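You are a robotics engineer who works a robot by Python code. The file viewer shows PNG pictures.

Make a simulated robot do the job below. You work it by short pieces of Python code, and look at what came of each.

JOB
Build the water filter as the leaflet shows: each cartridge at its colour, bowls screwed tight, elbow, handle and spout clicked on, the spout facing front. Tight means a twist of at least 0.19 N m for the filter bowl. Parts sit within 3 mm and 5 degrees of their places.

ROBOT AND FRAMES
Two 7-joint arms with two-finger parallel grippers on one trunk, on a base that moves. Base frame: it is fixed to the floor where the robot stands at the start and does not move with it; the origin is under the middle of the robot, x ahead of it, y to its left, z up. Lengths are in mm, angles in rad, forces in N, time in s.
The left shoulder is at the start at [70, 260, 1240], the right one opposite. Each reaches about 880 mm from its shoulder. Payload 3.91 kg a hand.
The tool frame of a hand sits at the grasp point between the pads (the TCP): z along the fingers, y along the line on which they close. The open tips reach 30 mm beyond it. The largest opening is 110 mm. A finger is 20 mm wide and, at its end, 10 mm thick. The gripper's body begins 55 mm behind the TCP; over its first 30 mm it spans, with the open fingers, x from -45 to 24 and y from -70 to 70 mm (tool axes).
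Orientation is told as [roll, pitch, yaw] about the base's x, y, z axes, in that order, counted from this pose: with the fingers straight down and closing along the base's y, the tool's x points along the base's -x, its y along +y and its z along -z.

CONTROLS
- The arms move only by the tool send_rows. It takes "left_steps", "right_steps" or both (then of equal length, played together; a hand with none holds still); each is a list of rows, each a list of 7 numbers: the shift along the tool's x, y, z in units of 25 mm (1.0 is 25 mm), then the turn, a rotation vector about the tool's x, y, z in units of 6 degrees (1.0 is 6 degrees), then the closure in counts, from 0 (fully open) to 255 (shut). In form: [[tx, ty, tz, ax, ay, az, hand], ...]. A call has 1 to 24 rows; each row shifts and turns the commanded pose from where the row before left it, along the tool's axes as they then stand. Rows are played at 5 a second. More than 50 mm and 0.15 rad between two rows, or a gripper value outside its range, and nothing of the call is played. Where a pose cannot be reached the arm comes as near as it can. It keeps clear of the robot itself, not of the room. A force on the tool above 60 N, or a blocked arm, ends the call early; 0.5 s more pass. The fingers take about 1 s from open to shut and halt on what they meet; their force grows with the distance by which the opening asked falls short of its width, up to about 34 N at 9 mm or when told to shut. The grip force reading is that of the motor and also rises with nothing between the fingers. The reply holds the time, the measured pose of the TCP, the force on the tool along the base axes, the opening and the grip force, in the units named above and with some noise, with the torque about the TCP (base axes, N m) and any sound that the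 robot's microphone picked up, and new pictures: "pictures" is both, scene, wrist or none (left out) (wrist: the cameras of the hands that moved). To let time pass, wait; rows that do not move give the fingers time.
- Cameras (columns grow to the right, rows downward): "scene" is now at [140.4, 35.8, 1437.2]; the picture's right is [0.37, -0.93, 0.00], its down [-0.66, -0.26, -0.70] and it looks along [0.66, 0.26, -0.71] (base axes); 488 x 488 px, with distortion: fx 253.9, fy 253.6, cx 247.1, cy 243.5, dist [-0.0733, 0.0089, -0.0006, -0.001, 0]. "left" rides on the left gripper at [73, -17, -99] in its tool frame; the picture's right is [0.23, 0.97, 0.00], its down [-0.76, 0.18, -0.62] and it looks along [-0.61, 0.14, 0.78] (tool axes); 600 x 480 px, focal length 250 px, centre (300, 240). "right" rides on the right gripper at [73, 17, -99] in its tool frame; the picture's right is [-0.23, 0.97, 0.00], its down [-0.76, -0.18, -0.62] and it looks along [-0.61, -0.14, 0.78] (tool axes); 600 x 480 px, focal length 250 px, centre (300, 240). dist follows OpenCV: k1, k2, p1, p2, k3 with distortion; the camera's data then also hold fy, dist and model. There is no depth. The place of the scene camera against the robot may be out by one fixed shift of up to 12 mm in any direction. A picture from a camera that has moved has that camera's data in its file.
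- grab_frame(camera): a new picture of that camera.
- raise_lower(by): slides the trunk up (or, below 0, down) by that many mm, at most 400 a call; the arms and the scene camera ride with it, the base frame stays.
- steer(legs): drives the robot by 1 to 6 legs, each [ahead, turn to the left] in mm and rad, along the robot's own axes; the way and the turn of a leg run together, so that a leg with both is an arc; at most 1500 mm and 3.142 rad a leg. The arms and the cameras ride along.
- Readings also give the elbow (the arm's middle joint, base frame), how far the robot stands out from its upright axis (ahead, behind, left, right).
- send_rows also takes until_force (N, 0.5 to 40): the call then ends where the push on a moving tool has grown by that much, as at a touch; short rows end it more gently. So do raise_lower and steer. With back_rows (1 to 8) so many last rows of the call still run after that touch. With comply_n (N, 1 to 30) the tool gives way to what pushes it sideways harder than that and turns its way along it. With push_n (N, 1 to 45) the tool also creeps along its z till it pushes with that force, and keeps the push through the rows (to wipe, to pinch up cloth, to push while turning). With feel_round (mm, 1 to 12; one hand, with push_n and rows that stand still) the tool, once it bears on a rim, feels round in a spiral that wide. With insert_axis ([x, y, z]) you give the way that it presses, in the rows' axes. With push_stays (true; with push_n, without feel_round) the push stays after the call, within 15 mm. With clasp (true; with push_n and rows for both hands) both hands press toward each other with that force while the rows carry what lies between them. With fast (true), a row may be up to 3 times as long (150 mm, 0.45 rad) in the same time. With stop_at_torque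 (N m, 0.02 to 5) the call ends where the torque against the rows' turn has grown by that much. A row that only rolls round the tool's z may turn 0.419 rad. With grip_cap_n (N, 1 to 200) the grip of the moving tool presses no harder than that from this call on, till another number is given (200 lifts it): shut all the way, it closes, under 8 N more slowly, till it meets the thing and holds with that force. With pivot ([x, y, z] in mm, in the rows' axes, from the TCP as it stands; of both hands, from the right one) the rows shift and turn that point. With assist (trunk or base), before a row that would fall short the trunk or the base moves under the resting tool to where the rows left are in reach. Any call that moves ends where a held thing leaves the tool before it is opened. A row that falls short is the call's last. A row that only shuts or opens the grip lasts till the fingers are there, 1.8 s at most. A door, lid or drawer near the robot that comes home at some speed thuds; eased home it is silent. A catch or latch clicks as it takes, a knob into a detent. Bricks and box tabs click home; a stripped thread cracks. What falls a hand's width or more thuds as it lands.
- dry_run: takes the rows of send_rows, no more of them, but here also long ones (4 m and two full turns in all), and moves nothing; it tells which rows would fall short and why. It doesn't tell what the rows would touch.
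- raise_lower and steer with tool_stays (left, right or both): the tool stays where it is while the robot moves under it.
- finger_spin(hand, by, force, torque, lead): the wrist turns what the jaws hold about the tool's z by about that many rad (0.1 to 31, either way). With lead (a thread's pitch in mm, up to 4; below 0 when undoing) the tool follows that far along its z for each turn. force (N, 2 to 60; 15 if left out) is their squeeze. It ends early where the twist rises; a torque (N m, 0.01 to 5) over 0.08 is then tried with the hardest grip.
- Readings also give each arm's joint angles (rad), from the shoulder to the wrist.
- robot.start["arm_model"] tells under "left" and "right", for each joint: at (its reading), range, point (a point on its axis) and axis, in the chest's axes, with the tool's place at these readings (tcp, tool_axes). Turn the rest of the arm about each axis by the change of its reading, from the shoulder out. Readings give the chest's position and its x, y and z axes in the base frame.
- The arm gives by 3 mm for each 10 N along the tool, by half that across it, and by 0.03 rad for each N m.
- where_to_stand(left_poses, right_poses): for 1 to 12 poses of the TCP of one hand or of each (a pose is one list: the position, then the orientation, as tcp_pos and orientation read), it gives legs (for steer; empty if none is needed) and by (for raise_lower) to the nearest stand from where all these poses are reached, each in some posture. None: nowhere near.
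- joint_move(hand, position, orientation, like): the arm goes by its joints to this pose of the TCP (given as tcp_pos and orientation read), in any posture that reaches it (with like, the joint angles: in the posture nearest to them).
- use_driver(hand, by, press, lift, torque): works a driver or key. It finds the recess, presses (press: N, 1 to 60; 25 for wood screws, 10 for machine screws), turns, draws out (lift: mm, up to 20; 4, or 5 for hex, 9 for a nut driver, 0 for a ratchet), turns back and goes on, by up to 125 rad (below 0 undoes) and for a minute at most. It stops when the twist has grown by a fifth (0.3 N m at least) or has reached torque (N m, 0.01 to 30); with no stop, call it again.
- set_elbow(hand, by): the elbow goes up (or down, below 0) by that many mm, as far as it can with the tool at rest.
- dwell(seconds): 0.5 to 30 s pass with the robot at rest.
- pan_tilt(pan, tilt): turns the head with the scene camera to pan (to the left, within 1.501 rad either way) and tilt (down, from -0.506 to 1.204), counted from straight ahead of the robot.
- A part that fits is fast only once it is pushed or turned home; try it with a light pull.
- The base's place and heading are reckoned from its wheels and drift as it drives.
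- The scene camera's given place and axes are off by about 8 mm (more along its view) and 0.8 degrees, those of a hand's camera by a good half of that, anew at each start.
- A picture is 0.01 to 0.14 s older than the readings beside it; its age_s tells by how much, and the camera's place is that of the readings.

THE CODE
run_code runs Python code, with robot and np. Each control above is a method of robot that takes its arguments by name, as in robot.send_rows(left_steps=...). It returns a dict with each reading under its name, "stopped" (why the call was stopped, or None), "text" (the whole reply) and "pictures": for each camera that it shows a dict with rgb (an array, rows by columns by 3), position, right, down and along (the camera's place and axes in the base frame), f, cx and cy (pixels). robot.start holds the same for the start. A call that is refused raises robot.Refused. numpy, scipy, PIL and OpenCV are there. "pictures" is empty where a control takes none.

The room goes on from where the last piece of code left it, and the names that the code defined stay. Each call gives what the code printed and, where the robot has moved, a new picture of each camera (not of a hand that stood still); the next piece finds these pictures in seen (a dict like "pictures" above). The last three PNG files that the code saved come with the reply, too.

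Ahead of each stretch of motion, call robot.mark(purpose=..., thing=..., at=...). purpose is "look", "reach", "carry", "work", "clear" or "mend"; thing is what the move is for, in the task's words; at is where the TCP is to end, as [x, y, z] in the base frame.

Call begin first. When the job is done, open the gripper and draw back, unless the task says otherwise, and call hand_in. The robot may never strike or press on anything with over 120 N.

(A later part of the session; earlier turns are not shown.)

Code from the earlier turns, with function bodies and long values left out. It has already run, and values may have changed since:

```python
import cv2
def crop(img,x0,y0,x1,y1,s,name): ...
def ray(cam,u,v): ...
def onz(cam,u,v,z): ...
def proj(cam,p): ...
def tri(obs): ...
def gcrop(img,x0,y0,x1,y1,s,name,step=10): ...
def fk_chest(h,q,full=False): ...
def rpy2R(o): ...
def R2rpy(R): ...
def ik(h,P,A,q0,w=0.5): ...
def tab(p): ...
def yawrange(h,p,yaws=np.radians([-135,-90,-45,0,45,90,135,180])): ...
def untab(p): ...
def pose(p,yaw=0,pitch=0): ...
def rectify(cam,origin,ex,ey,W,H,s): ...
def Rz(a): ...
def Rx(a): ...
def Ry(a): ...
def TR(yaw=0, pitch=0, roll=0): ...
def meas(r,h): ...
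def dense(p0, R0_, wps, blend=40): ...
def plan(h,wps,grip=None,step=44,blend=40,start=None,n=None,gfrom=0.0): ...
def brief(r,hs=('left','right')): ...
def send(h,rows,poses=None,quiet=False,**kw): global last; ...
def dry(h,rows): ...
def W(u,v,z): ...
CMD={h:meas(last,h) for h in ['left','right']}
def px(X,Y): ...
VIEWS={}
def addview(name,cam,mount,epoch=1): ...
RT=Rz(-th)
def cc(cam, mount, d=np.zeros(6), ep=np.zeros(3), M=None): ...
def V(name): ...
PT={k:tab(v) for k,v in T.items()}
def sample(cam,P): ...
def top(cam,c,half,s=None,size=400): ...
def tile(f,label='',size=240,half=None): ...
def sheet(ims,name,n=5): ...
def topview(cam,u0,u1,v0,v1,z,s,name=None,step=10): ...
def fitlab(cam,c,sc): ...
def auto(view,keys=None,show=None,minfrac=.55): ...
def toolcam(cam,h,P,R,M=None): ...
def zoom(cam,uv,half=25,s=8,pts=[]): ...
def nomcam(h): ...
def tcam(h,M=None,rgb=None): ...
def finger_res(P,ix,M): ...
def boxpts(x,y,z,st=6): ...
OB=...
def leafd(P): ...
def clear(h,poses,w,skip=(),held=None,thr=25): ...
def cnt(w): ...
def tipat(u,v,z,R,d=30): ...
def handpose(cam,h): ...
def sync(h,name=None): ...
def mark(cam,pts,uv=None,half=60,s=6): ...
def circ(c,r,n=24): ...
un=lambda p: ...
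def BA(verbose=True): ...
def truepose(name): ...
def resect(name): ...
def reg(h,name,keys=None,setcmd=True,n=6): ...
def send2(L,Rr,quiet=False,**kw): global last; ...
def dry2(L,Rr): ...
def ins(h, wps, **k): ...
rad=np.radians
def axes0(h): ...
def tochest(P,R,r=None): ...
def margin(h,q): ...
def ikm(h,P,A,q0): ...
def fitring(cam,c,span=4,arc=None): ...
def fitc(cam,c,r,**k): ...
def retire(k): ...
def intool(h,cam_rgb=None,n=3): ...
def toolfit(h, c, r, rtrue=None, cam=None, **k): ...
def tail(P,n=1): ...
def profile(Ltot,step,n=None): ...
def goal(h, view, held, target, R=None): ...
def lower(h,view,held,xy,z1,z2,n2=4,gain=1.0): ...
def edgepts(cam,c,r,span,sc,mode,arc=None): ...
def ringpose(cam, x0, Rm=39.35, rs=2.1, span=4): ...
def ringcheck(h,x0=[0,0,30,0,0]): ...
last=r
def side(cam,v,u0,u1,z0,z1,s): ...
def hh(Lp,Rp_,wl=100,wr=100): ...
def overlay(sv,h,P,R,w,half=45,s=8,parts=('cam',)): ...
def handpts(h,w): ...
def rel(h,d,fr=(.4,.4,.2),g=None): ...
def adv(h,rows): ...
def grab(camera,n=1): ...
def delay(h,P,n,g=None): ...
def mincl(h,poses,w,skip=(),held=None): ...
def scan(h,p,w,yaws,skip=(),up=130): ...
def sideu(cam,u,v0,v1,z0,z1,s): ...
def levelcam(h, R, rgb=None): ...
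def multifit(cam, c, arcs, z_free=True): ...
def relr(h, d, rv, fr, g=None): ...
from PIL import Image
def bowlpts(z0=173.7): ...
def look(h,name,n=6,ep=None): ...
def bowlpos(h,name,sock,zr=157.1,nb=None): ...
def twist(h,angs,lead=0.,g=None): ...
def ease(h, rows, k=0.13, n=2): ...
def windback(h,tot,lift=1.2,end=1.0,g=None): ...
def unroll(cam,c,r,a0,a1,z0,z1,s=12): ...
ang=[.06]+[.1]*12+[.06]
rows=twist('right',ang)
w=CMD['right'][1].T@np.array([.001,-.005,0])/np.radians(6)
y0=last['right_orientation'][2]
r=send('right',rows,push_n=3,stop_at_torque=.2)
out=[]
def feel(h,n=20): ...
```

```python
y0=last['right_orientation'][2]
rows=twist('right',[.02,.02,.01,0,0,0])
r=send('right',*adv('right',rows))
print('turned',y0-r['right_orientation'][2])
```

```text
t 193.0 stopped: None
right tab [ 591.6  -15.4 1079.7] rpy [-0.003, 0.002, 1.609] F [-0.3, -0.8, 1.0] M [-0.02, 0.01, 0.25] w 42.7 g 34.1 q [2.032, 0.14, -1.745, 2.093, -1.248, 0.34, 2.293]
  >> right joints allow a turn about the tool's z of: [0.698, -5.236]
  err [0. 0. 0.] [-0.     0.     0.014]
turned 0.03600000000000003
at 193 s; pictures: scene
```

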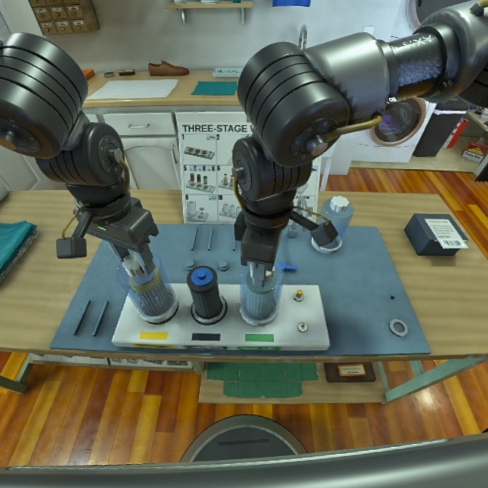

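```python
y0=last['right_orientation'][2]
rows=twist('right',[.02,.02,0,0,0])
r=send('right',*adv('right',rows))
print('turned',y0-r['right_orientation'][2])
ims=reg('left','L55',['ylab','klab','glab'],setcmd=False,n=6)
```

```text
t 194.1 stopped: None
right tab [ 591.6  -15.5 1079.7] rpy [-0.003, -0.001, 1.569] F [3.0, 0.8, 0.5] M [0.03, -0.08, 0.25] w 42.7 g 33.6 q [2.059, 0.134, -1.78, 2.096, -1.204, 0.346, 2.34]
  >> right joints allow a turn about the tool's z of: [0.524, -5.411]
  err [-0.  -0.1  0. ] [0.003 0.    0.014]
turned 0.040000000000000036
L55 cam-cmd [-0.6  1.8 -1.3] [ 8.4 -5.3 -3.8] read-cmd [ 0.4  3.2 -0.6]
L55 {'ylab': [0.1, -0.9, 15.4, 59.2], 'klab': [-0.2, -0.4, 15.5, 59.4], 'glab': [-0.5, 0.5, 15.2, 59.1]}
L55 resect 3 [-0.4  1.   1.3] [-0.5 -0.1  1.6] res 0.8
 true [ 595.1  210.2 1093.3] vs plan [ 0.1  2.6 -0. ] [ 7.9 -5.3 -3.2]
at 194 s; pictures: scene
```

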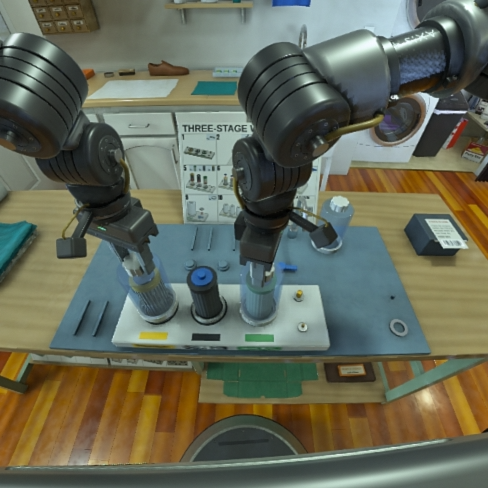

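```python
v0=dict(V('L54')); v=dict(v0); v['rgb']=VIEWS['L55']['cam']['rgb']
for k,col in (('ylab','yellow'),('klab','dark'),('glab','green')):
    a=fitlab(v0,PT[k],col); b=fitlab(v,PT[k],col); print(k,np.round(b['c']-a['c'],2))
c=look('right','R55',6)
out=[]
for n in ('R52','R53','R55'):
    im,s=top(intool('right',VIEWS[n]['cam']['rgb']),[0,0,16.],35,size=420); cv2.line(im,(210,0),(210,420),(255,0,255),1); out.append(im)
sheet(out,'a.png',3)
```

```text
ylab [-0.48 -0.01  0.  ]
klab [-0.48 -0.11  0.  ]
glab [-0.49 -0.21  0.  ]
R55 cam-cmd [ 0.8 -0.8  1.8] [ 2.1 -1.4 15.2] read-cmd [-0.  -0.1  0. ]
at 194 s; pictures: a.png
```

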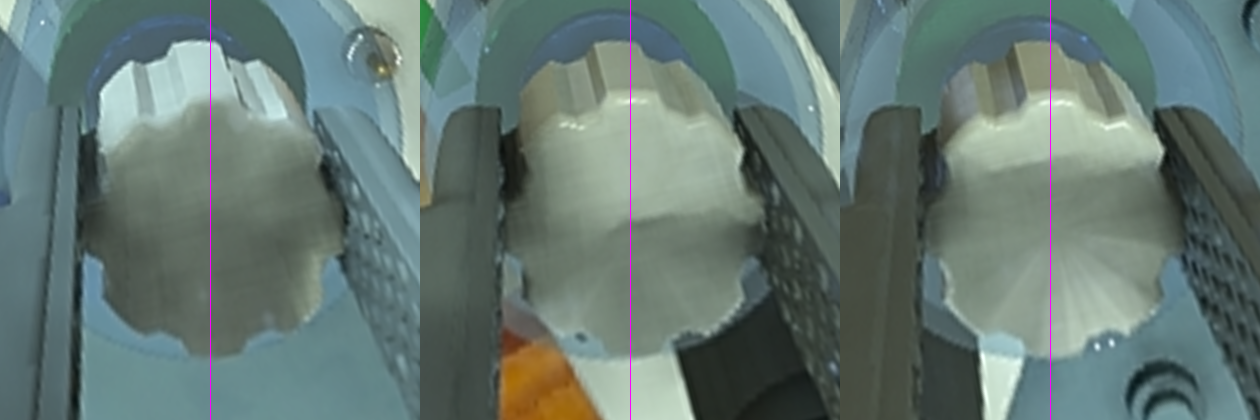

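```python
y0=last['right_orientation'][2]
rows=twist('right',[.04,.06,.06,.04,0,0,0],lead=3)
r=send('right',*adv('right',rows),stop_at_torque=.25)
print('turned',y0-r['right_orientation'][2])
c=grab('left',6); v=dict(v0); v['rgb']=c['rgb']
for k,col in (('ylab','yellow'),('klab','dark'),('glab','green')):
    a=fitlab(v0,PT[k],col); b=fitlab(v,PT[k],col); print(k,np.round(b['c']-a['c'],2))
```

```text
t 195.4 stopped: stopped in row 5 (right hand): the torque grew by the amount asked; the commanded pose is now the measured one
right tab [ 591.8  -14.9 1079.6] rpy [-0.003, -0.001, 1.418] F [0.3, -0.7, 0.0] M [-0.01, -0.02, -0.28] w 42.6 g 34.0 q [2.049, 0.136, -1.768, 2.093, -1.22, 0.344, 2.487]
  >> right joints allow a turn about the tool's z of: [0.524, -5.411]
  >> stopped in row 5 (right hand): the torque grew by the amount asked; the commanded pose is now the measured one
  err [ 0.2  0.5 -0. ] [0.002 0.    0.063]
turned 0.15100000000000002
ylab [-0.   -0.14  0.  ]
klab [-0.01 -0.11  0.  ]
glab [-0.02 -0.17  0.  ]
at 195 s; pictures: scene, right
```

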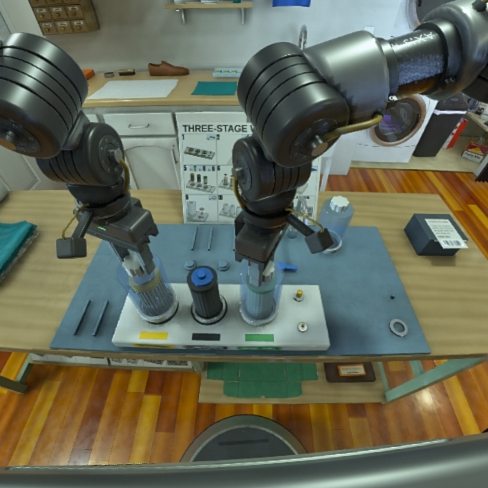

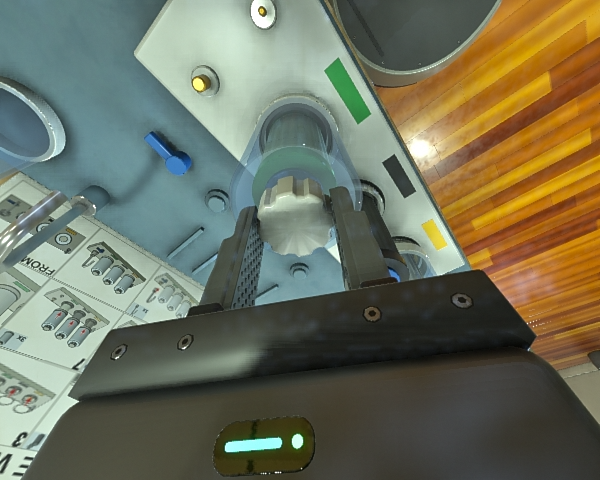

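```python
y0=last['right_orientation'][2]
rows=twist('right',[.025,.02,0,0,0])
r=send('right',*adv('right',rows))
print('turned',y0-r['right_orientation'][2])
```

```text
t 196.5 stopped: None
right tab [ 591.8  -14.9 1079.6] rpy [-0.002, -0.002, 1.404] F [2.6, 1.7, -0.1] M [0.0, -0.01, 0.66] w 42.6 g 34.0 q [2.047, 0.138, -1.766, 2.096, -1.222, 0.342, 2.506]
  >> right joints allow a turn about the tool's z of: [0.349, -5.585]
  err [0. 0. 0.] [0.001 0.001 0.031]
turned 0.014000000000000012
at 197 s; pictures: scene
```

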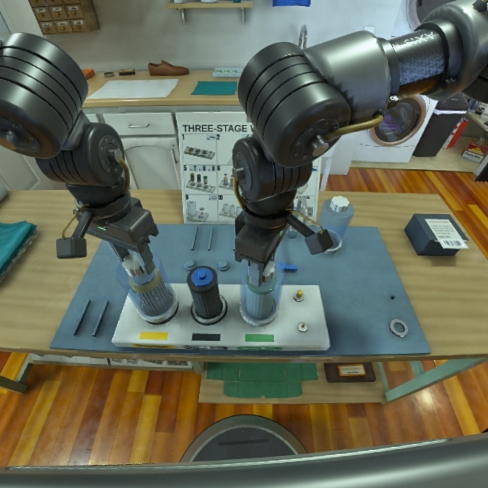

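```python
robot.mark(purpose='clear',thing='let go of the first bowl',at=list(CMD['right'][0]))
rows=twist('right',[-.028],g=cnt(66))+twist('right',[0],g=cnt(66)); rows[0][6]=255.
r=send('right',*adv('right',rows))
OB['gbowl']=[(592,-14,42,903,1047),(592,-14,22,903,1066)]
robot.mark(purpose='carry',thing='second bowl onto its neck',at=list(W(594.5,210.1,1092)))
d=CMD['left'][1].T@(RT.T@np.array([.3,.2,-5.5]))
r=send('left',*adv('left',rel('left',d,[.2]*5)),until_force=2.5)
ims=reg('left','L56',['ylab','klab','glab'],setcmd=False)
f2=bowlpos('left','L56','ysock',159)
scan('right',(826.3,-224.1,1042),66,range(-300,0,20),skip=('bowlB',),up=60)
```

```text
t 197.4 stopped: None
right tab [ 591.3  -13.6 1080. ] rpy [-0.002, 0.0, 1.413] F [-0.4, 0.3, 1.1] M [-0.01, -0.01, -0.01] w 65.8 g 0.0 q [2.047, 0.136, -1.766, 2.093, -1.222, 0.342, 2.494]
  >> right joints allow a turn about the tool's z of: [0.524, -5.585]
  err [-0.4  1.3  0.4] [-0.001  0.001  0.012]
t 198.6 stopped: stopped in row 3 (left hand): the force on the tool changed by as much as was asked; the commanded pose now lies on the row's line, as far along as the tool got
left tab [ 595.7  210.3 1091.8] rpy [0.003, 0.006, -0.077] F [0.5, -1.9, -3.8] M [0.65, -0.03, -0.03] w 43.0 g 33.2 q [2.224, 0.428, -2.032, 2.232, -1.084, 0.368, 2.883]
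  >> left joints allow a turn about the tool's z of: [5.76, 0.0]
  >> stopped in row 3 (left hand): the force on the tool changed by as much as was asked; the commanded pose now lies on the row's line, as far along as the tool got
  err [0.5 2.5 4. ] [ 0.01  -0.001 -0.003]
L56 cam-cmd [-2.  -2.6 -0.8] [-1.1 -4.1 -1.1] read-cmd [0. 0. 0.]
L56 {'ylab': [-0.0, -2.5, 15.5, 59.5], 'klab': [-0.1, -2.4, 15.6, 59.6], 'glab': [-0.2, -2.3, 15.3, 59.3]}
L56 resect 3 [-0.7  2.2  0.3] [0.6 0.3 0.7] res 0.4
 true [ 594.5  209.9 1091.2] vs plan [-1.2 -0.4 -0.6] [-0.5 -4.  -1.4]
in hand [ -0.46  -0.48 158.95] 0.59 bottom [594.71 209.98 915.69] off [ 0.24 -0.16] tcp off [ 0.04 -0.29] tool z [-4.0e-01  4.6e+00 -1.0e+03]
right (826.3, -224.1, 1042) [(-300, 58.2, 'spout', 'finger'), (-280, 66.9, 'spout', 'body'), (-260, 69.1, 'spout', 'body'), (-240, 62.1, 'spout', 'finger'), (-220, 49.5, 'spout', 'finger'), (-200, 43.3, 'spout', 'finger'), (-180, 44.1, 'spout', 'finger'), (-160, 42.2, 'leaflet', 'cam'), (-140, 48.0, 'spout', 'finger'), (-120, 58.2, 'spout', 'finger'), (-100, 72.3, 'spout', 'finger'), (-80, 73.8, 'leaflet', 'finger'), (-60, 62.1, 'spout', 'finger'), (-40, 49.5, 'spout', 'finger'), (-20, 43.3, 'spout', 'finger')]
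at 199 s; pictures: scene, right
```

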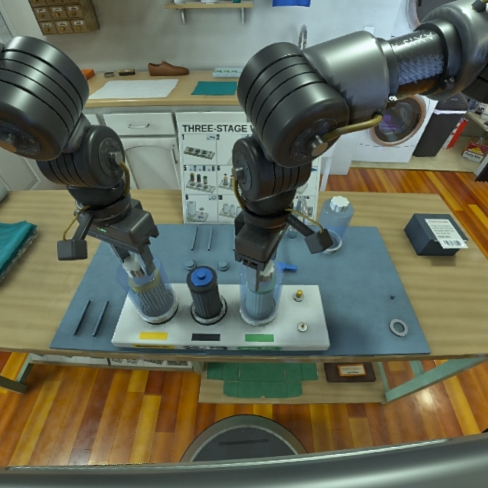

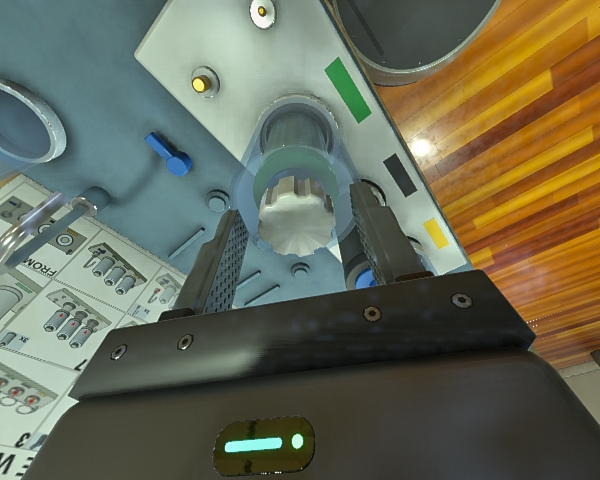

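```python
r=robot.dwell(seconds=.5); last=r; brief(r,['left'])
ims=reg('left','L57',['ylab','klab','glab'],setcmd=False)
f2=bowlpos('left','L57','ysock',159)
print(np.round(RT@CMD['left'][1][:,2]*1e3,1))
out=[]
for n in ('L41','L53','L57'):
    im,s=top(intool('left',VIEWS[n]['cam']['rgb']),[0,0,17.],35,size=420); cv2.circle(im,(210,210),int(22*s),(255,0,255),1); out.append(im)
sheet(out,'a.png',3)
```

```text
t 199.1 stopped: None
left tab [ 595.7  210.2 1091.8] rpy [0.003, 0.006, -0.077] F [0.3, -3.2, -4.2] M [-0.5, -0.08, 0.06] w 43.0 g 33.9 q [2.224, 0.428, -2.032, 2.232, -1.084, 0.368, 2.883]
L57 cam-cmd [-2.  -2.7 -0.8] [-0.6 -3.9 -1.3] read-cmd [-0.  -0.1  0. ]
L57 {'ylab': [0.0, -2.5, 15.5, 59.5], 'klab': [-0.1, -2.4, 15.6, 59.6], 'glab': [-0.2, -2.2, 15.3, 59.3]}
L57 resect 3 [-0.7  2.2  0.3] [0.5 0.3 0.8] res 0.5
 true [ 594.5  209.8 1091.3] vs plan [-1.2 -0.5 -0.5] [-0.1 -3.8 -1.5]
in hand [ -0.51  -0.51 158.95] 0.58 bottom [594.72 209.93 915.72] off [ 0.25 -0.21] tcp off [ 0.06 -0.35] tool z [-6.0e-01  4.9e+00 -1.0e+03]
[   -4.4     5.  -1000. ]
at 199 s; pictures: scene, a.png
```

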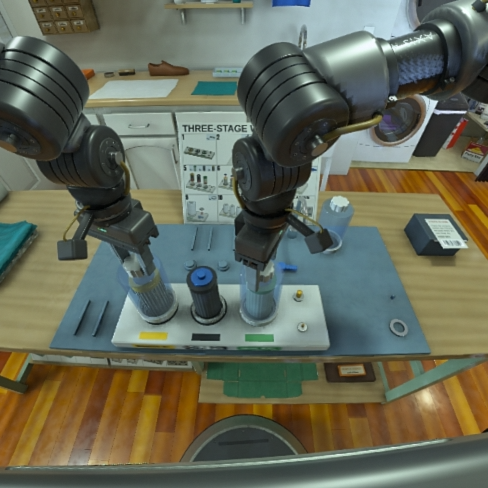

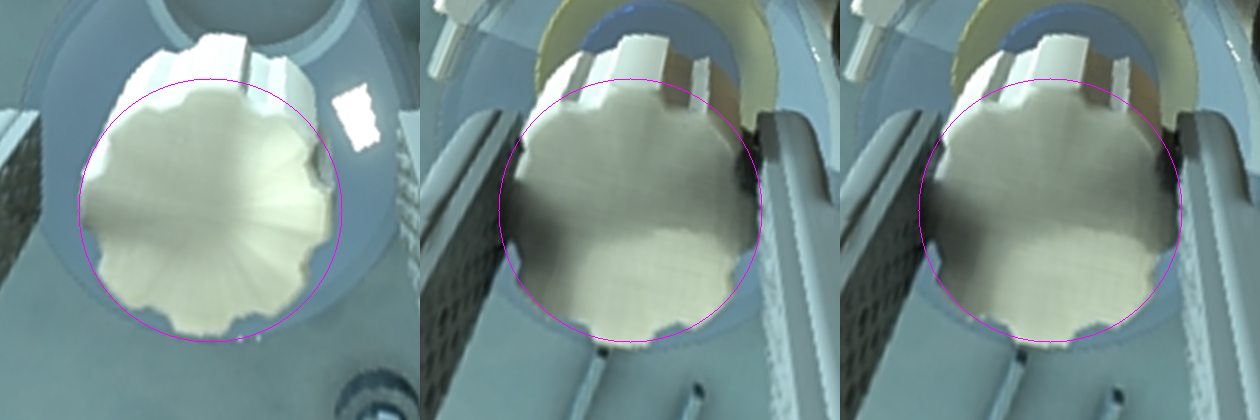

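```python
d=CMD['left'][1].T@(RT.T@np.array([-.1,-.1,-1.3]))
ang=[.22]+[.3]*17+[.22,.1]
lrows=relr('left',d,[-.0035,0,0],(1,)); lrows[0][5]+=.06/np.radians(6)
lrows+=twist('left',ang,lead=0)
print(sum(ang)+.06)
# rows that roll and sink at once: test whether they are accepted
lrows2=lrows[:1]+twist('left',ang,lead=3)
LP=adv('left',lrows2)
RbB=TR(rad(-135)); p=tab(CMD['right'][0])
RP=plan('right',[(W(p[0],p[1],1128),TR(rad(-280))),(W(826.3,-224.1,1098),RbB)],blend=40,step=40)
print(len(RP[0]),len(LP[0]))
clear('right',RP[1],66,skip=('gcart',),thr=45); hh(LP[1],RP[1],43,66)
dry2(LP,RP)
```

```text
5.699999999999999
27 21
clear {'bowlB': (42.9, 'finger', 24), 'spout': (29.2, 'finger', 20), 'gbowl': (9.0, 'finger', 0)}
hand-hand 103 at 1
dry2 27 every row is in reach
at 199 s; pictures: scene
```

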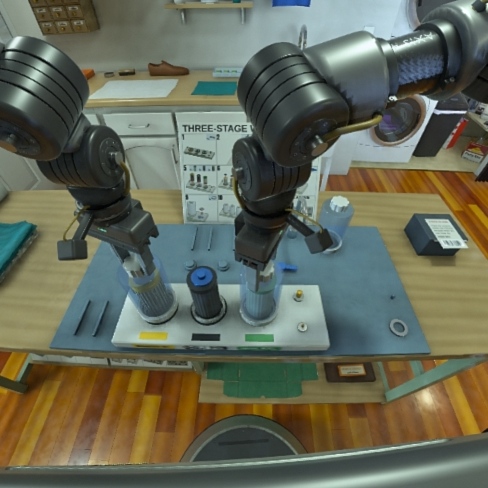

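```python
RbB=TR(rad(-155))
RP=plan('right',[(W(p[0],p[1],1128),TR(rad(-282))),(W(826.3,-224.1,1098),RbB)],blend=40,step=42)
print(len(RP[0])); assert len(RP[0])<=24
clear('right',RP[1],66,skip=('gcart',),thr=45)
robot.mark(purpose='work',thing='screw the second bowl on; reach for the third bowl',at=list(W(594.5,210.1,1088)))
try:
    r=send2(LP,RP,stop_at_torque=.3)
except robot.Refused as e:
    print('refused',e)
```

```text
23
clear {'bowlB': (43.0, 'finger', 20.5), 'spout': (28.7, 'finger', 16.5), 'gbowl': (10.2, 'finger', 0)}
t 204.1 stopped: None
left tab [ 594.4  210.3 1088.3] rpy [0.005, 0.004, 0.504] F [-1.1, 2.7, -2.9] M [-0.1, 0.0, -0.04] w 43.0 g 32.9 q [2.281, 0.396, -2.133, 2.234, -0.983, 0.37, -2.817]
right tab [ 826.7 -220.7 1097.6] rpy [-0.002, -0.001, -2.382] F [-0.1, -0.2, -0.2] M [-0.01, -0.02, -0.01] w 65.8 g 0.0 q [2.094, 0.333, -2.29, 1.29, -1.196, 0.618, -1.07]
  >> left joints allow a turn about the tool's z of: [0.175, -5.76]
  >> right joints allow a turn about the tool's z of: [4.189, -2.094]
  err left [-1.2  0.1  0.5]
  err right [ 0.4  3.4 -0.4]
at 204 s; pictures: scene, right, left
```

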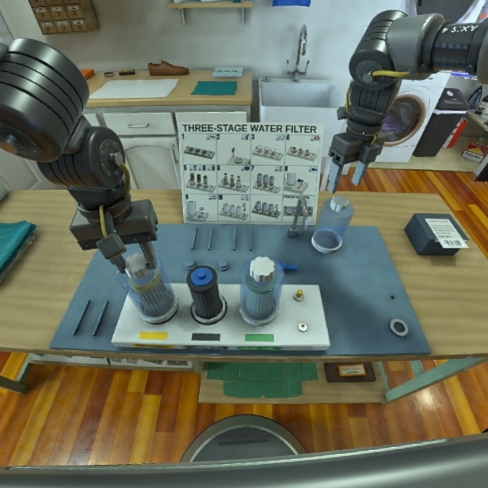

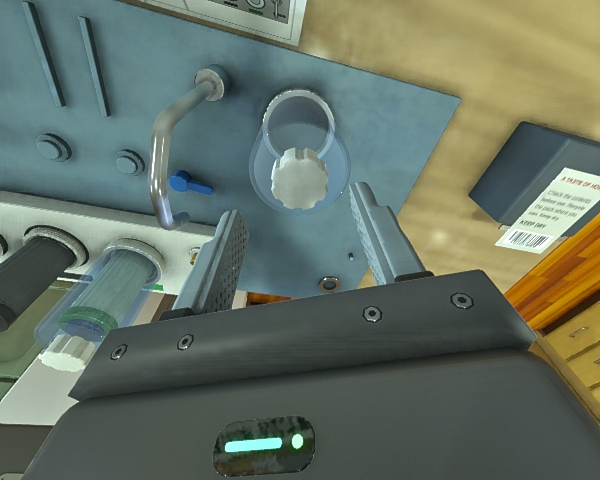

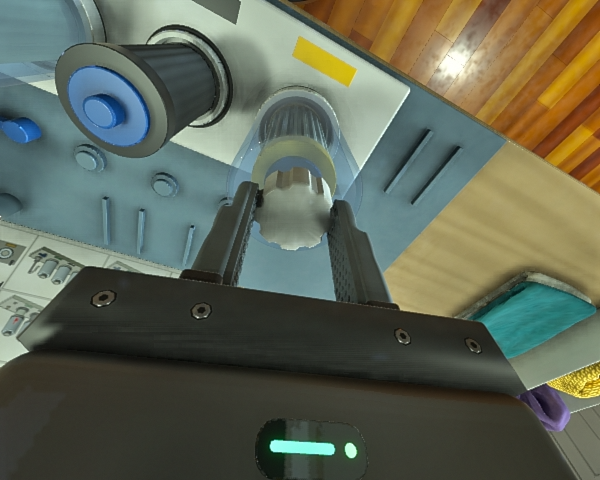

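```python
ims=reg('left','L58',['ylab','klab','glab'],setcmd=False)
f2=bowlpos('left','L58','ysock',159)
ims=reg('right','R58',['bowlBr','collar'],setcmd=False,n=10)
t=intool('right',VIEWS['R58']['cam']['rgb'])
f=toolfit('right',[0,0,214.5],37.05,37.05,cam=t,sc='lum',mode='out',span=4)
im,s=top(t,[0,0,72.5],35,size=480); cv2.circle(im,(240,240),int(22*s),(255,0,255),1); cv2.line(im,(240,0),(240,480),(255,0,255)); cv2.line(im,(0,240),(480,240),(255,0,255))
sheet([tile(f,'B',480),im],'a.png',2)
Image.fromarray(cv2.resize(VIEWS['R58']['cam']['rgb'][50:290,110:350],None,fx=4,fy=4,interpolation=cv2.INTER_CUBIC)).save('r.png')
```

```text
L58 cam-cmd [-2.1 -2.5  0.9] [ 1.7 -1.  -3.8] read-cmd [-1.2  0.1  0.5]
L58 {'ylab': [-0.6, -2.4, 15.3, 59.5]}
L58 resect 1 [-0.1  2.2  0.1] [ 1.   0.1 -0. ] res 0.2
 true [ 594.8  209.6 1088.8] vs plan [-0.8 -0.6  0.9] [ 2.7 -1.2 -4.8]
in hand [ -0.4   -0.41 158.95] 0.54 bottom [594.75 209.98 913.2 ] off [ 0.28 -0.16] tcp off [ 0.34 -0.55] tool z [   -3.3     4.3 -1000. ]
R58 cam-cmd [ 2.3  3.3 -0.6] [ 0.1  2.3 13.7] read-cmd [ 0.4  3.4 -0.4]
R58 {'bowlBr': [0.07, -1.03, 36.9, 0.77], 'collar': [2.21, -0.7, 13.05, 0.94]}
R58 resect 2 [-0.2  0.8  0.6] [-0.1  1.  -0.7] res 1.1
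 true [ 829.2 -220.5 1098.3] vs plan [2.9 3.6 0.3] [ 0.3  3.3 12. ]
right tool [ -3.56   2.44 214.5 ] r 36.92 frac 0.77 -> [ -4.01   2.29 215.83]
at 204 s; pictures: a.png, r.png
```

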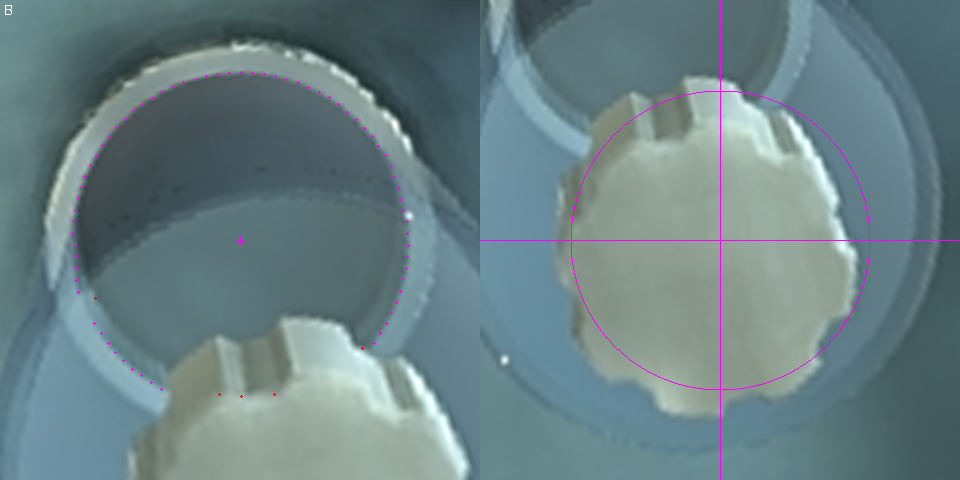

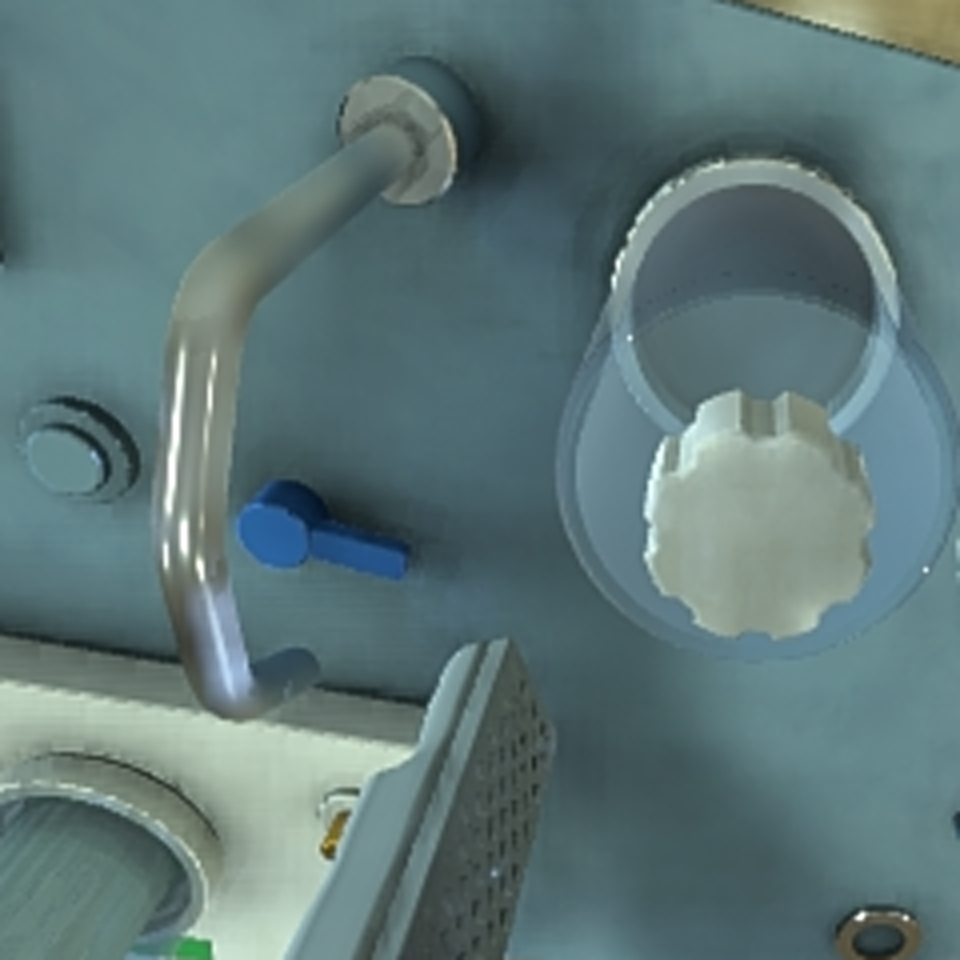

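```python
RbB=TR(rad(-147.5))
RP=plan('right',[(W(824.6,-226.3,1043.5),RbB)],step=9); 
LP=adv('left',windback('left',5.498,lift=1.0,end=.8))
print(len(RP[0]),len(LP[0]))
robot.mark(purpose='reach',thing='third bowl; new grip on the second bowl',at=list(W(826.3,-224.1,1043)))
r=send2(LP,RP)
ims=reg('left','L59',['ylab','klab','glab'],setcmd=False)
f2=bowlpos('left','L59','ysock',159.3)
ims=reg('right','R59',['bowlBr','collar'],setcmd=False,n=10)
t=intool('right',VIEWS['R59']['cam']['rgb'])
f=toolfit('right',[0,0,160],37.05,37.05,cam=t,sc='lum',mode='out',span=4)
im,s=top(t,[0,0,18.],35,size=400); cv2.circle(im,(200,200),int(22*s),(255,0,255),1)
im2,s=top(intool('left',VIEWS['L59']['cam']['rgb']),[0,0,17.],35,size=400); cv2.circle(im2,(200,200),int(22*s),(255,0,255),1)
sheet([tile(f,'B',400),im,im2],'a.png',3)
```

```text
9 17
t 207.9 stopped: None
left tab [ 594.6  209.9 1088.2] rpy [-0.006, -0.001, -0.274] F [0.7, 0.0, 0.5] M [0.03, 0.01, 0.02] w 56.8 g 0.0 q [2.21, 0.436, -2.023, 2.234, -1.091, 0.358, 2.683]
right tab [ 827.9 -223.4 1044.1] rpy [-0.001, 0.0, -2.251] F [0.4, -0.2, -1.2] M [0.02, 0.02, 0.02] w 65.8 g 0.1 q [1.977, 0.372, -2.232, 1.307, -1.175, 0.492, -1.189]
  >> left joints allow a turn about the tool's z of: [5.585, -0.349]
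  >> right joints allow a turn about the tool's z of: [4.189, -1.92]
  err left [-1.1 -0.3  0.2]
  err right [3.3 2.9 0.6]
L59 cam-cmd [-1.8 -0.5  0.6] [-3.1 -2.9  6.7] read-cmd [-1.1 -0.3  0.2]
L59 {'ylab': [0.1, -1.4, 15.4, 59.5], 'klab': [0.6, -1.3, 15.7, 59.7], 'glab': [1.1, -0.9, 15.1, 59.1]}
L59 resect 3 [-0.5  1.4  0.5] [ 0.   0.1 -3.7] res 0.8
 true [ 594.4  210.6 1089.1] vs plan [-1.2  0.4  1.1] [-3.  -2.8  2. ]
in hand [-5.5000e-01 -1.1000e-01  1.5925e+02] 0.59 bottom [594.58 209.94 913.23] off [ 0.11 -0.2 ] tcp off [-0.02  0.5 ] tool z [   -1.7    -1.5 -1000. ]
R59 cam-cmd [ 5.2  1.4 -1.7] [-0.5  0.4 15.3] read-cmd [3.3 2.9 0.6]
R59 {'bowlBr': [0.53, -1.89, 36.92, 0.89]}
R59 resect 1 [-0.9  1.3 -0. ] [ 0.7  0.5 -0.3] res 0.4
 true [ 829.9 -223.8 1042.1] vs plan [ 5.3  2.5 -1.4] [ 0.2  0.7 14. ]
right tool [ -3.39  -1.55 160.  ] r 37.07 frac 0.89 -> [ -3.51  -1.64 160.09]
at 208 s; pictures: scene, right, left, a.png
```

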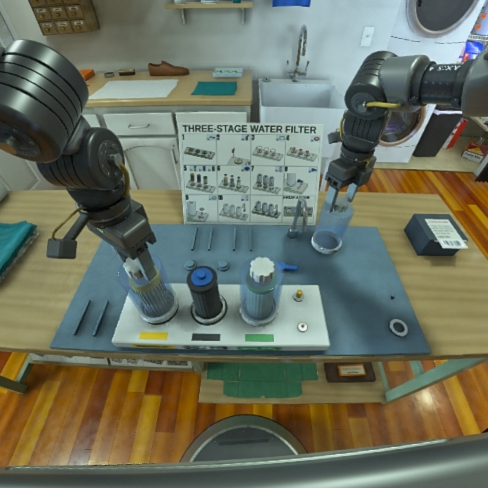

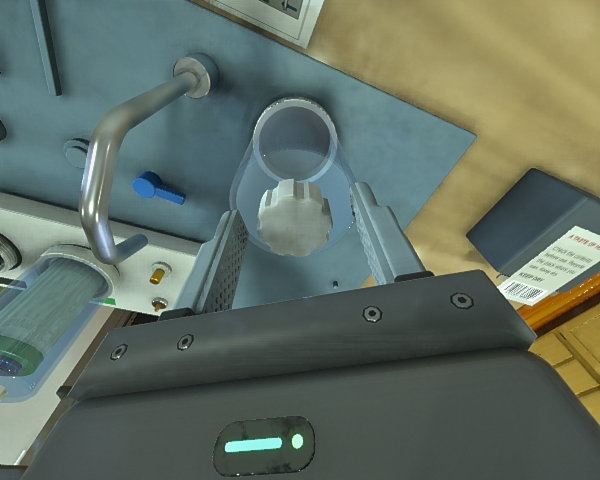

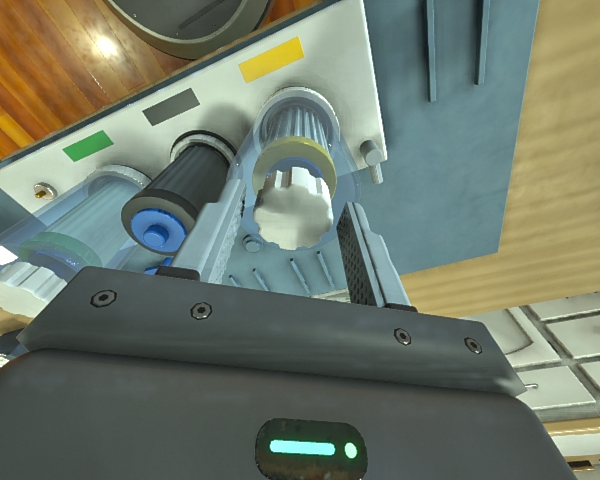

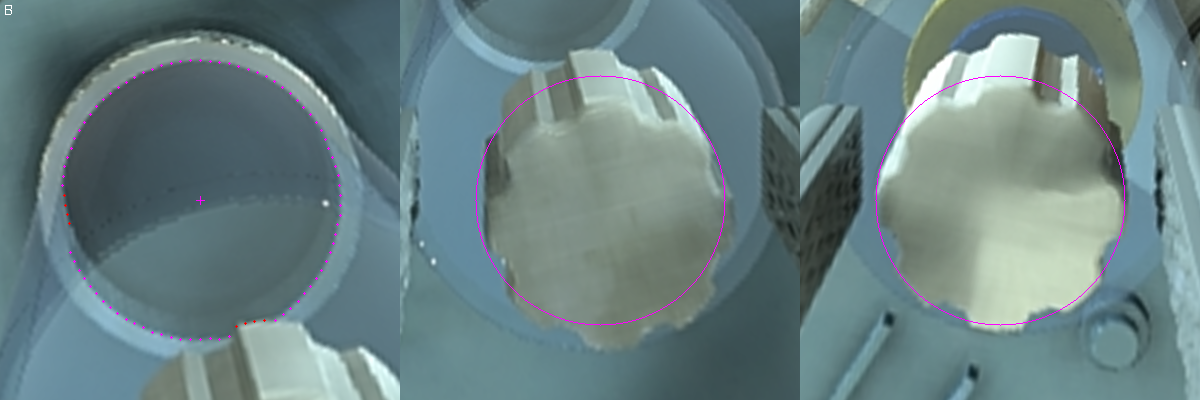

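```python
ang=[.12,.26]+[.36]*13+[.28,.16]; print(sum(ang))
robot.mark(purpose='work',thing='screw the second bowl on',at=list(W(594.5,210.1,1086)))
r=send('left',*adv('left',rel('left',[0,0,0],(0,),g=255)),quiet=True); print(r['left_width'],r['left_force'],r['left_moment'])
LP=adv('left',twist('left',ang,lead=3))
RP=adv('right',rel('right',[-3.2,-1.4,.5],(.3,.4,.3)))
r=send2(LP,RP,stop_at_torque=.2)
ims=reg('left','L60',['ylab','klab','glab'],setcmd=False)
f2=bowlpos('left','L60','ysock',159.3)
ims=reg('right','R60',['bowlBr','collar'],setcmd=False,n=10)
t=intool('right',VIEWS['R60']['cam']['rgb'])
f=toolfit('right',[0,0,159],37.05,37.05,cam=t,sc='lum',mode='out',span=4)
im,s=top(t,[0,0,17.],35,size=400); cv2.circle(im,(200,200),int(22*s),(255,0,255),1)
sheet([tile(f,'B',400),im],'a.png',2)
```

```text
5.5
42.5 [-0.2, -0.4, 1.8] [-0.04, -0.04, -0.03]
t 212.8 stopped: None
left tab [ 595.7  208.6 1084.8] rpy [-0.003, 0.0, 0.496] F [-2.0, 2.3, 2.6] M [0.02, -0.17, 0.01] w 42.5 g 33.8 q [2.271, 0.401, -2.135, 2.238, -0.979, 0.354, -2.822]
right tab [ 823.6 -224.2 1041.5] rpy [-0.001, 0.0, -2.251] F [0.0, -0.2, 0.2] M [0.0, 0.0, 0.01] w 65.8 g 0.1 q [1.979, 0.384, -2.225, 1.33, -1.175, 0.482, -1.178]
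  >> left joints allow a turn about the tool's z of: [0.175, -5.76]
  >> right joints allow a turn about the tool's z of: [4.189, -1.92]
  err left [ 0.1 -1.6 -0.6]
  err right [ 2.4  2.6 -1.5]
L60 cam-cmd [-2.1  0.6 -1.2] [-3.2 -4.  -7. ] read-cmd [ 0.1 -1.6 -0.6]
L60 {'ylab': [-0.6, 2.0, 15.3, 58.9]}
L60 resect 1 [ 1.  -1.5 -0.1] [-0.8 -0.6 -0. ] res 0.3
 true [ 594.8  208.7 1084.1] vs plan [-0.8 -1.5 -1.3] [-4.1 -4.3 -8. ]
in hand [-1.3000e-01  3.6000e-01  1.5925e+02] 0.58 bottom [594.82 208.66 908.22] off [ 0.36 -1.48] tcp off [ 0.33 -1.46] tool z [-3.0e-01 -2.5e+00 -1.0e+03]
R60 cam-cmd [ 4.6  1.1 -0.5] [-0.4  1.4 14.5] read-cmd [ 2.4  2.6 -1.5]
R60 {'bowlBr': [0.3, -1.78, 37.04, 0.79]}
R60 resect 1 [-0.6  1.2 -0. ] [ 0.6  0.3 -0.2] res 0.5
 true [ 826.1 -224.9 1042.7] vs plan [ 5.   2.  -0.3] [ 0.3  1.5 13.3]
right tool [ 1.02e+00 -8.00e-02  1.59e+02] r 36.92 frac 0.81 -> [  0.58  -0.24 160.13]
at 213 s; pictures: scene, right, left, a.png
```

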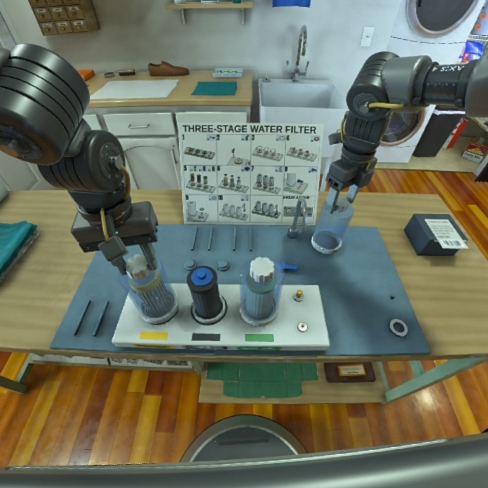

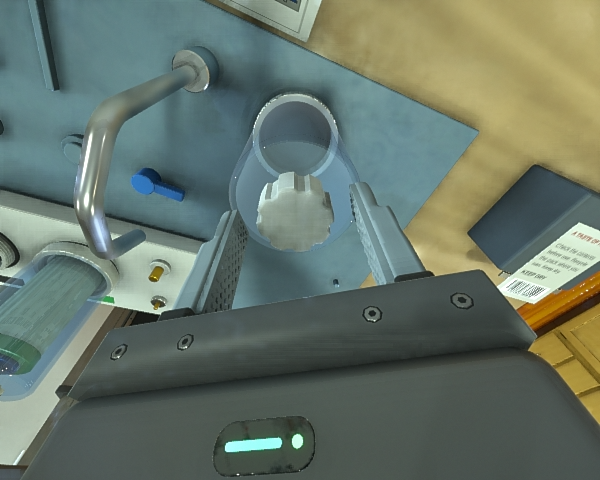

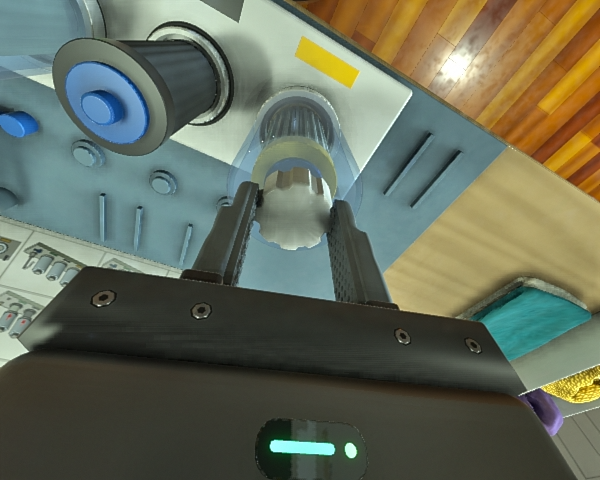

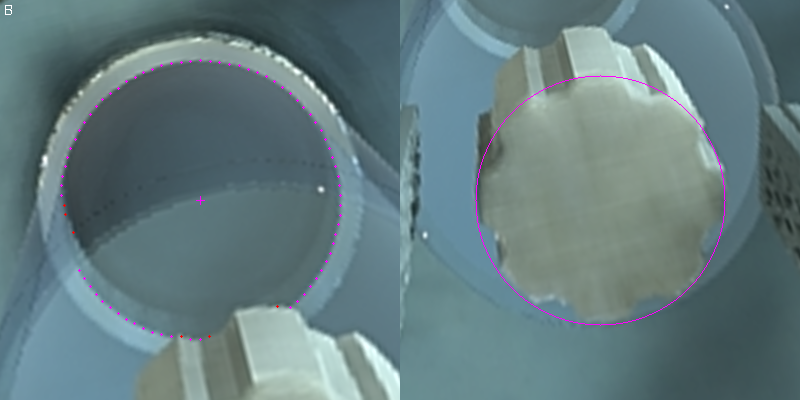

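```python
robot.mark(purpose='work',thing='screw the second bowl on',at=list(W(594.5,210.1,1084)))
r=send('left',*adv('left',windback('left',5.498,lift=1.4,end=.4)))
ims=reg('left','L61',['ylab','klab','glab'],setcmd=False)
f2=bowlpos('left','L61','ysock',159.3)
off=f2['c'][:2]-PT['_oleft'][:2]; assert np.abs(off).max()<2.5
rows=rel('left',[0,0,0],(0,),g=255)
if np.abs(off).max()>.9: rows=rel('left',[.7*off[0],.7*off[1],0],(1,))+rows
r=send('left',*adv('left',rows),quiet=True); print(r['left_width'],r['left_force'],r['left_moment'])
r=send('left',*adv('left',twist('left',ang,lead=3)),stop_at_torque=.2)
ims=reg('left','L62',['ylab','klab','glab'],setcmd=False)
cs=look('scene','S62',10)
uv=proj(V('S41'),[594,210,915]); a=zoom(VIEWS['S53']['cam'],uv,30,10); b=zoom(cs,uv,30,10); sheet([a,b],'s.png',2)
```

```text
t 216.8 stopped: None
left tab [ 594.3  208.7 1084.9] rpy [0.001, 0.006, -0.28] F [0.3, 0.3, 0.1] M [0.01, -0.01, 0.02] w 57.4 g 0.1 q [2.203, 0.431, -2.021, 2.231, -1.094, 0.356, 2.679]
  >> left joints allow a turn about the tool's z of: [5.585, -0.349]
  err [-1.3 -1.5 -1.5] [0.003 0.001 0.001]
L61 cam-cmd [-1.2 -2.2  0.2] [ 0.6 -2.1 -0.4] read-cmd [-1.3 -1.5 -1.5]
L61 {'ylab': [0.3, -2.4, 15.4, 59.4], 'klab': [1.0, -2.1, 15.7, 59.7], 'glab': [1.6, -1.8, 15.1, 59.1]}
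L61 resect 3 [-1.   2.1  0.6] [ 0.2  0.3 -4.4] res 0.8
 true [ 594.8  209.7 1087.1] vs plan [-0.9 -0.5  0.7] [ 0.9 -1.8 -5.8]
in hand [-1.1000e-01 -4.0000e-02  1.5925e+02] 0.57 bottom [594.36 210.06 911.23] off [-0.11 -0.08] tcp off [ 0.29 -0.42] tool z [   -2.7     2.5 -1000. ]
42.5 [0.1, 0.8, 0.5] [-0.04, 0.0, -0.01]
t 221.6 stopped: None
left tab [ 595.8  209.4 1084. ] rpy [0.0, 0.004, 0.499] F [-1.1, 1.8, 0.2] M [0.04, 0.05, 0.02] w 42.5 g 33.5 q [2.271, 0.396, -2.143, 2.234, -0.972, 0.353, -2.822]
  >> left joints allow a turn about the tool's z of: [0.175, -5.76]
  err [ 0.2 -0.8  0.2] [-0.002 -0.001 -0.003]
L62 cam-cmd [-0.9 -0.7  0.4] [-0.5 -2.3 -2.1] read-cmd [ 0.2 -0.8  0.2]
L62 {'ylab': [0.3, -0.5, 15.3, 59.5]}
L62 resect 1 [-0.4  0.3  0. ] [0.2 0.3 0. ] res 0.1
 true [ 595.1  209.7 1084.2] vs plan [-0.5 -0.5  0.4] [-0.2 -2.2 -3.1]
at 222 s; pictures: scene, s.png
```

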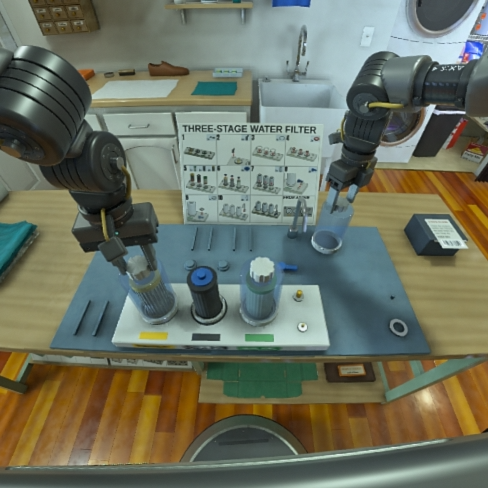

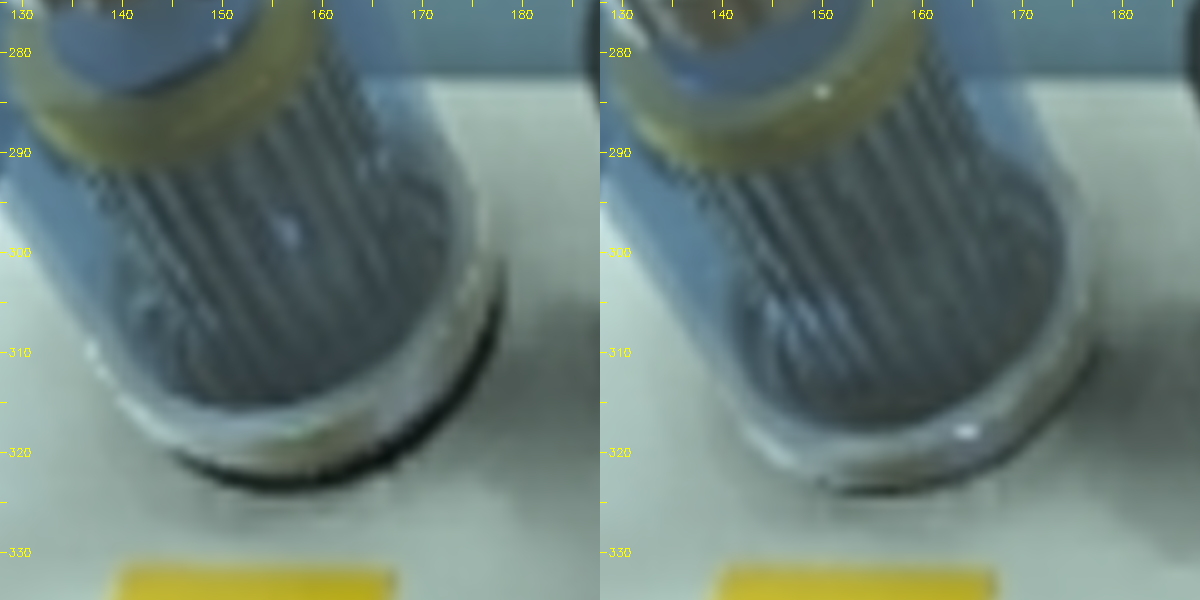

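```python
robot.mark(purpose='work',thing='screw the second bowl tight',at=list(W(594.5,210.1,1082)))
r=send('left',*adv('left',windback('left',4.712,lift=1.0,end=.9)))
ims=reg('left','L63',['ylab','klab','glab'],setcmd=False)
f2=bowlpos('left','L63','ysock',159.3)
off=f2['c'][:2]-PT['_oleft'][:2]; assert np.abs(off).max()<2.5
rows=rel('left',[0,0,0],(0,),g=255)
if np.abs(off).max()>.9: rows=rel('left',[.7*off[0],.7*off[1],0],(1,))+rows
r=send('left',*adv('left',rows),quiet=True); print(r['left_width'],r['left_force'],r['left_moment'])
y0=r['left_orientation'][2]
ang4=[.12,.26,.32,.32,.32,.28,.22,.16]+[.12]*16; print(sum(ang4))
r=send('left',*adv('left',twist('left',ang4,lead=3)),stop_at_torque=.18)
print('turned',(y0-r['left_orientation'][2])%(2*np.pi))
```

```text
t 225.3 stopped: None
left tab [ 595.5  208.9 1084.4] rpy [-0.007, 0.002, -1.064] F [-0.2, 0.3, 1.0] M [0.02, 0.02, -0.01] w 56.5 g 0.1 q [2.211, 0.428, -2.037, 2.231, -1.079, 0.356, 1.894]
  >> left joints allow a turn about the tool's z of: [4.887, -1.047]
  err [-0.1 -1.3  0.5] [-0.002  0.002  0.005]
L63 cam-cmd [-0.2 -1.9  1.9] [-2.3  0.6  5.3] read-cmd [-0.1 -1.3  0.5]
L63 {'ylab': [-0.1, -2.6, 15.4, 59.6]}
L63 resect 1 [-0.6  2.1 -0.2] [ 1.   0.4 -0.2] res 0.3
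 true [ 596.3  210.4 1085.4] vs plan [0.7 0.2 1.6] [-1.2  0.6  4.2]
in hand [-8.0000e-02 -7.9000e-01  1.5925e+02] 0.54 bottom [594.53 210.17 909.59] off [0.06 0.03] tcp off [1.81 0.23] tool z [-5.2e+00  3.0e-01 -1.0e+03]
42.4 [-2.2, -0.4, 0.6] [-0.06, 0.24, 0.05]
3.92
t 228.6 stopped: stopped in row 10 (left hand): the torque grew by the amount asked; the commanded pose is now the measured one
left tab [ 594.2  209.2 1083.4] rpy [-0.007, -0.01, -3.021] F [-3.5, -0.6, -0.8] M [0.12, -0.03, -0.26] w 42.4 g 34.0 q [2.234, 0.41, -2.079, 2.236, -1.044, 0.356, -0.056]
  >> left joints allow a turn about the tool's z of: [2.967, -2.967]
  >> stopped in row 10 (left hand): the torque grew by the amount asked; the commanded pose is now the measured one
  err [-1.4 -1.   1.4] [ 0.019 -0.002  1.968]
turned 1.948
at 229 s; pictures: scene, left
```

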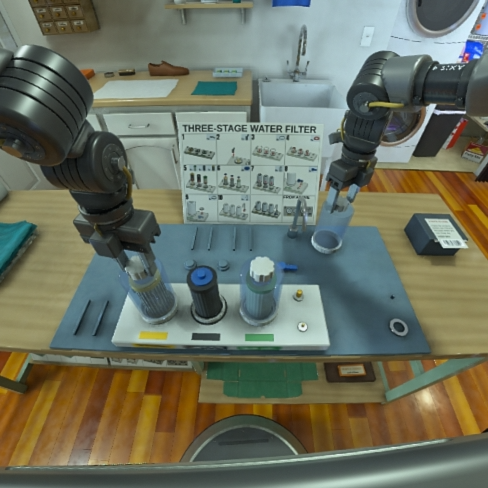

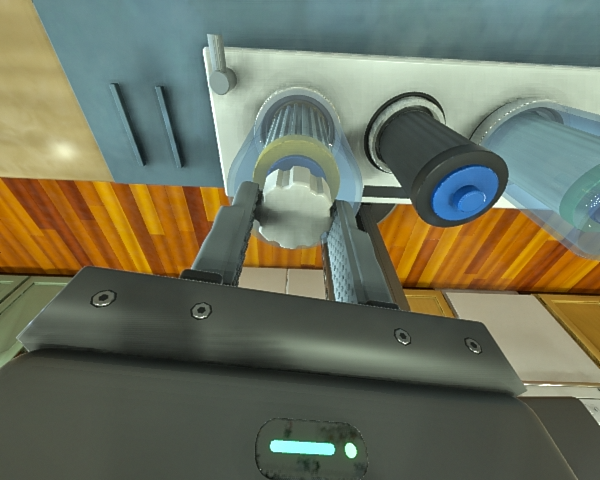

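```python
y0=last['left_orientation'][2]
rows=twist('left',[.04,.04]+[.03]*14+[.025,0,0,0])
try:
    r=send('left',*adv('left',rows),stop_at_torque=.68,back_rows=4)
except robot.Refused as e:
    print('refused',e)
    r=send('left',*adv('left',rows[:16]),stop_at_torque=.68)
print('turned',(y0-r['left_orientation'][2])%(2*np.pi))
```

```text
refused back_rows goes with until_force, without assist, and is less than the rows
t 231.4 stopped: stopped in row 9 (left hand): the torque grew by the amount asked; the commanded pose is now the measured one
left tab [ 594.7  209.1 1083.3] rpy [-0.007, -0.012, 3.061] F [0.1, 0.4, 0.2] M [-0.06, 0.07, -0.17] w 42.5 g 33.9 q [2.231, 0.41, -2.072, 2.234, -1.051, 0.358, -0.257]
  >> left joints allow a turn about the tool's z of: [2.618, -3.142]
  >> stopped in row 9 (left hand): the torque grew by the amount asked; the commanded pose is now the measured one
  err [ 0.5 -0.1 -0.1] [ 0.005 -0.001  0.299]
turned 0.20118530717958638
at 231 s; pictures: scene, left
```

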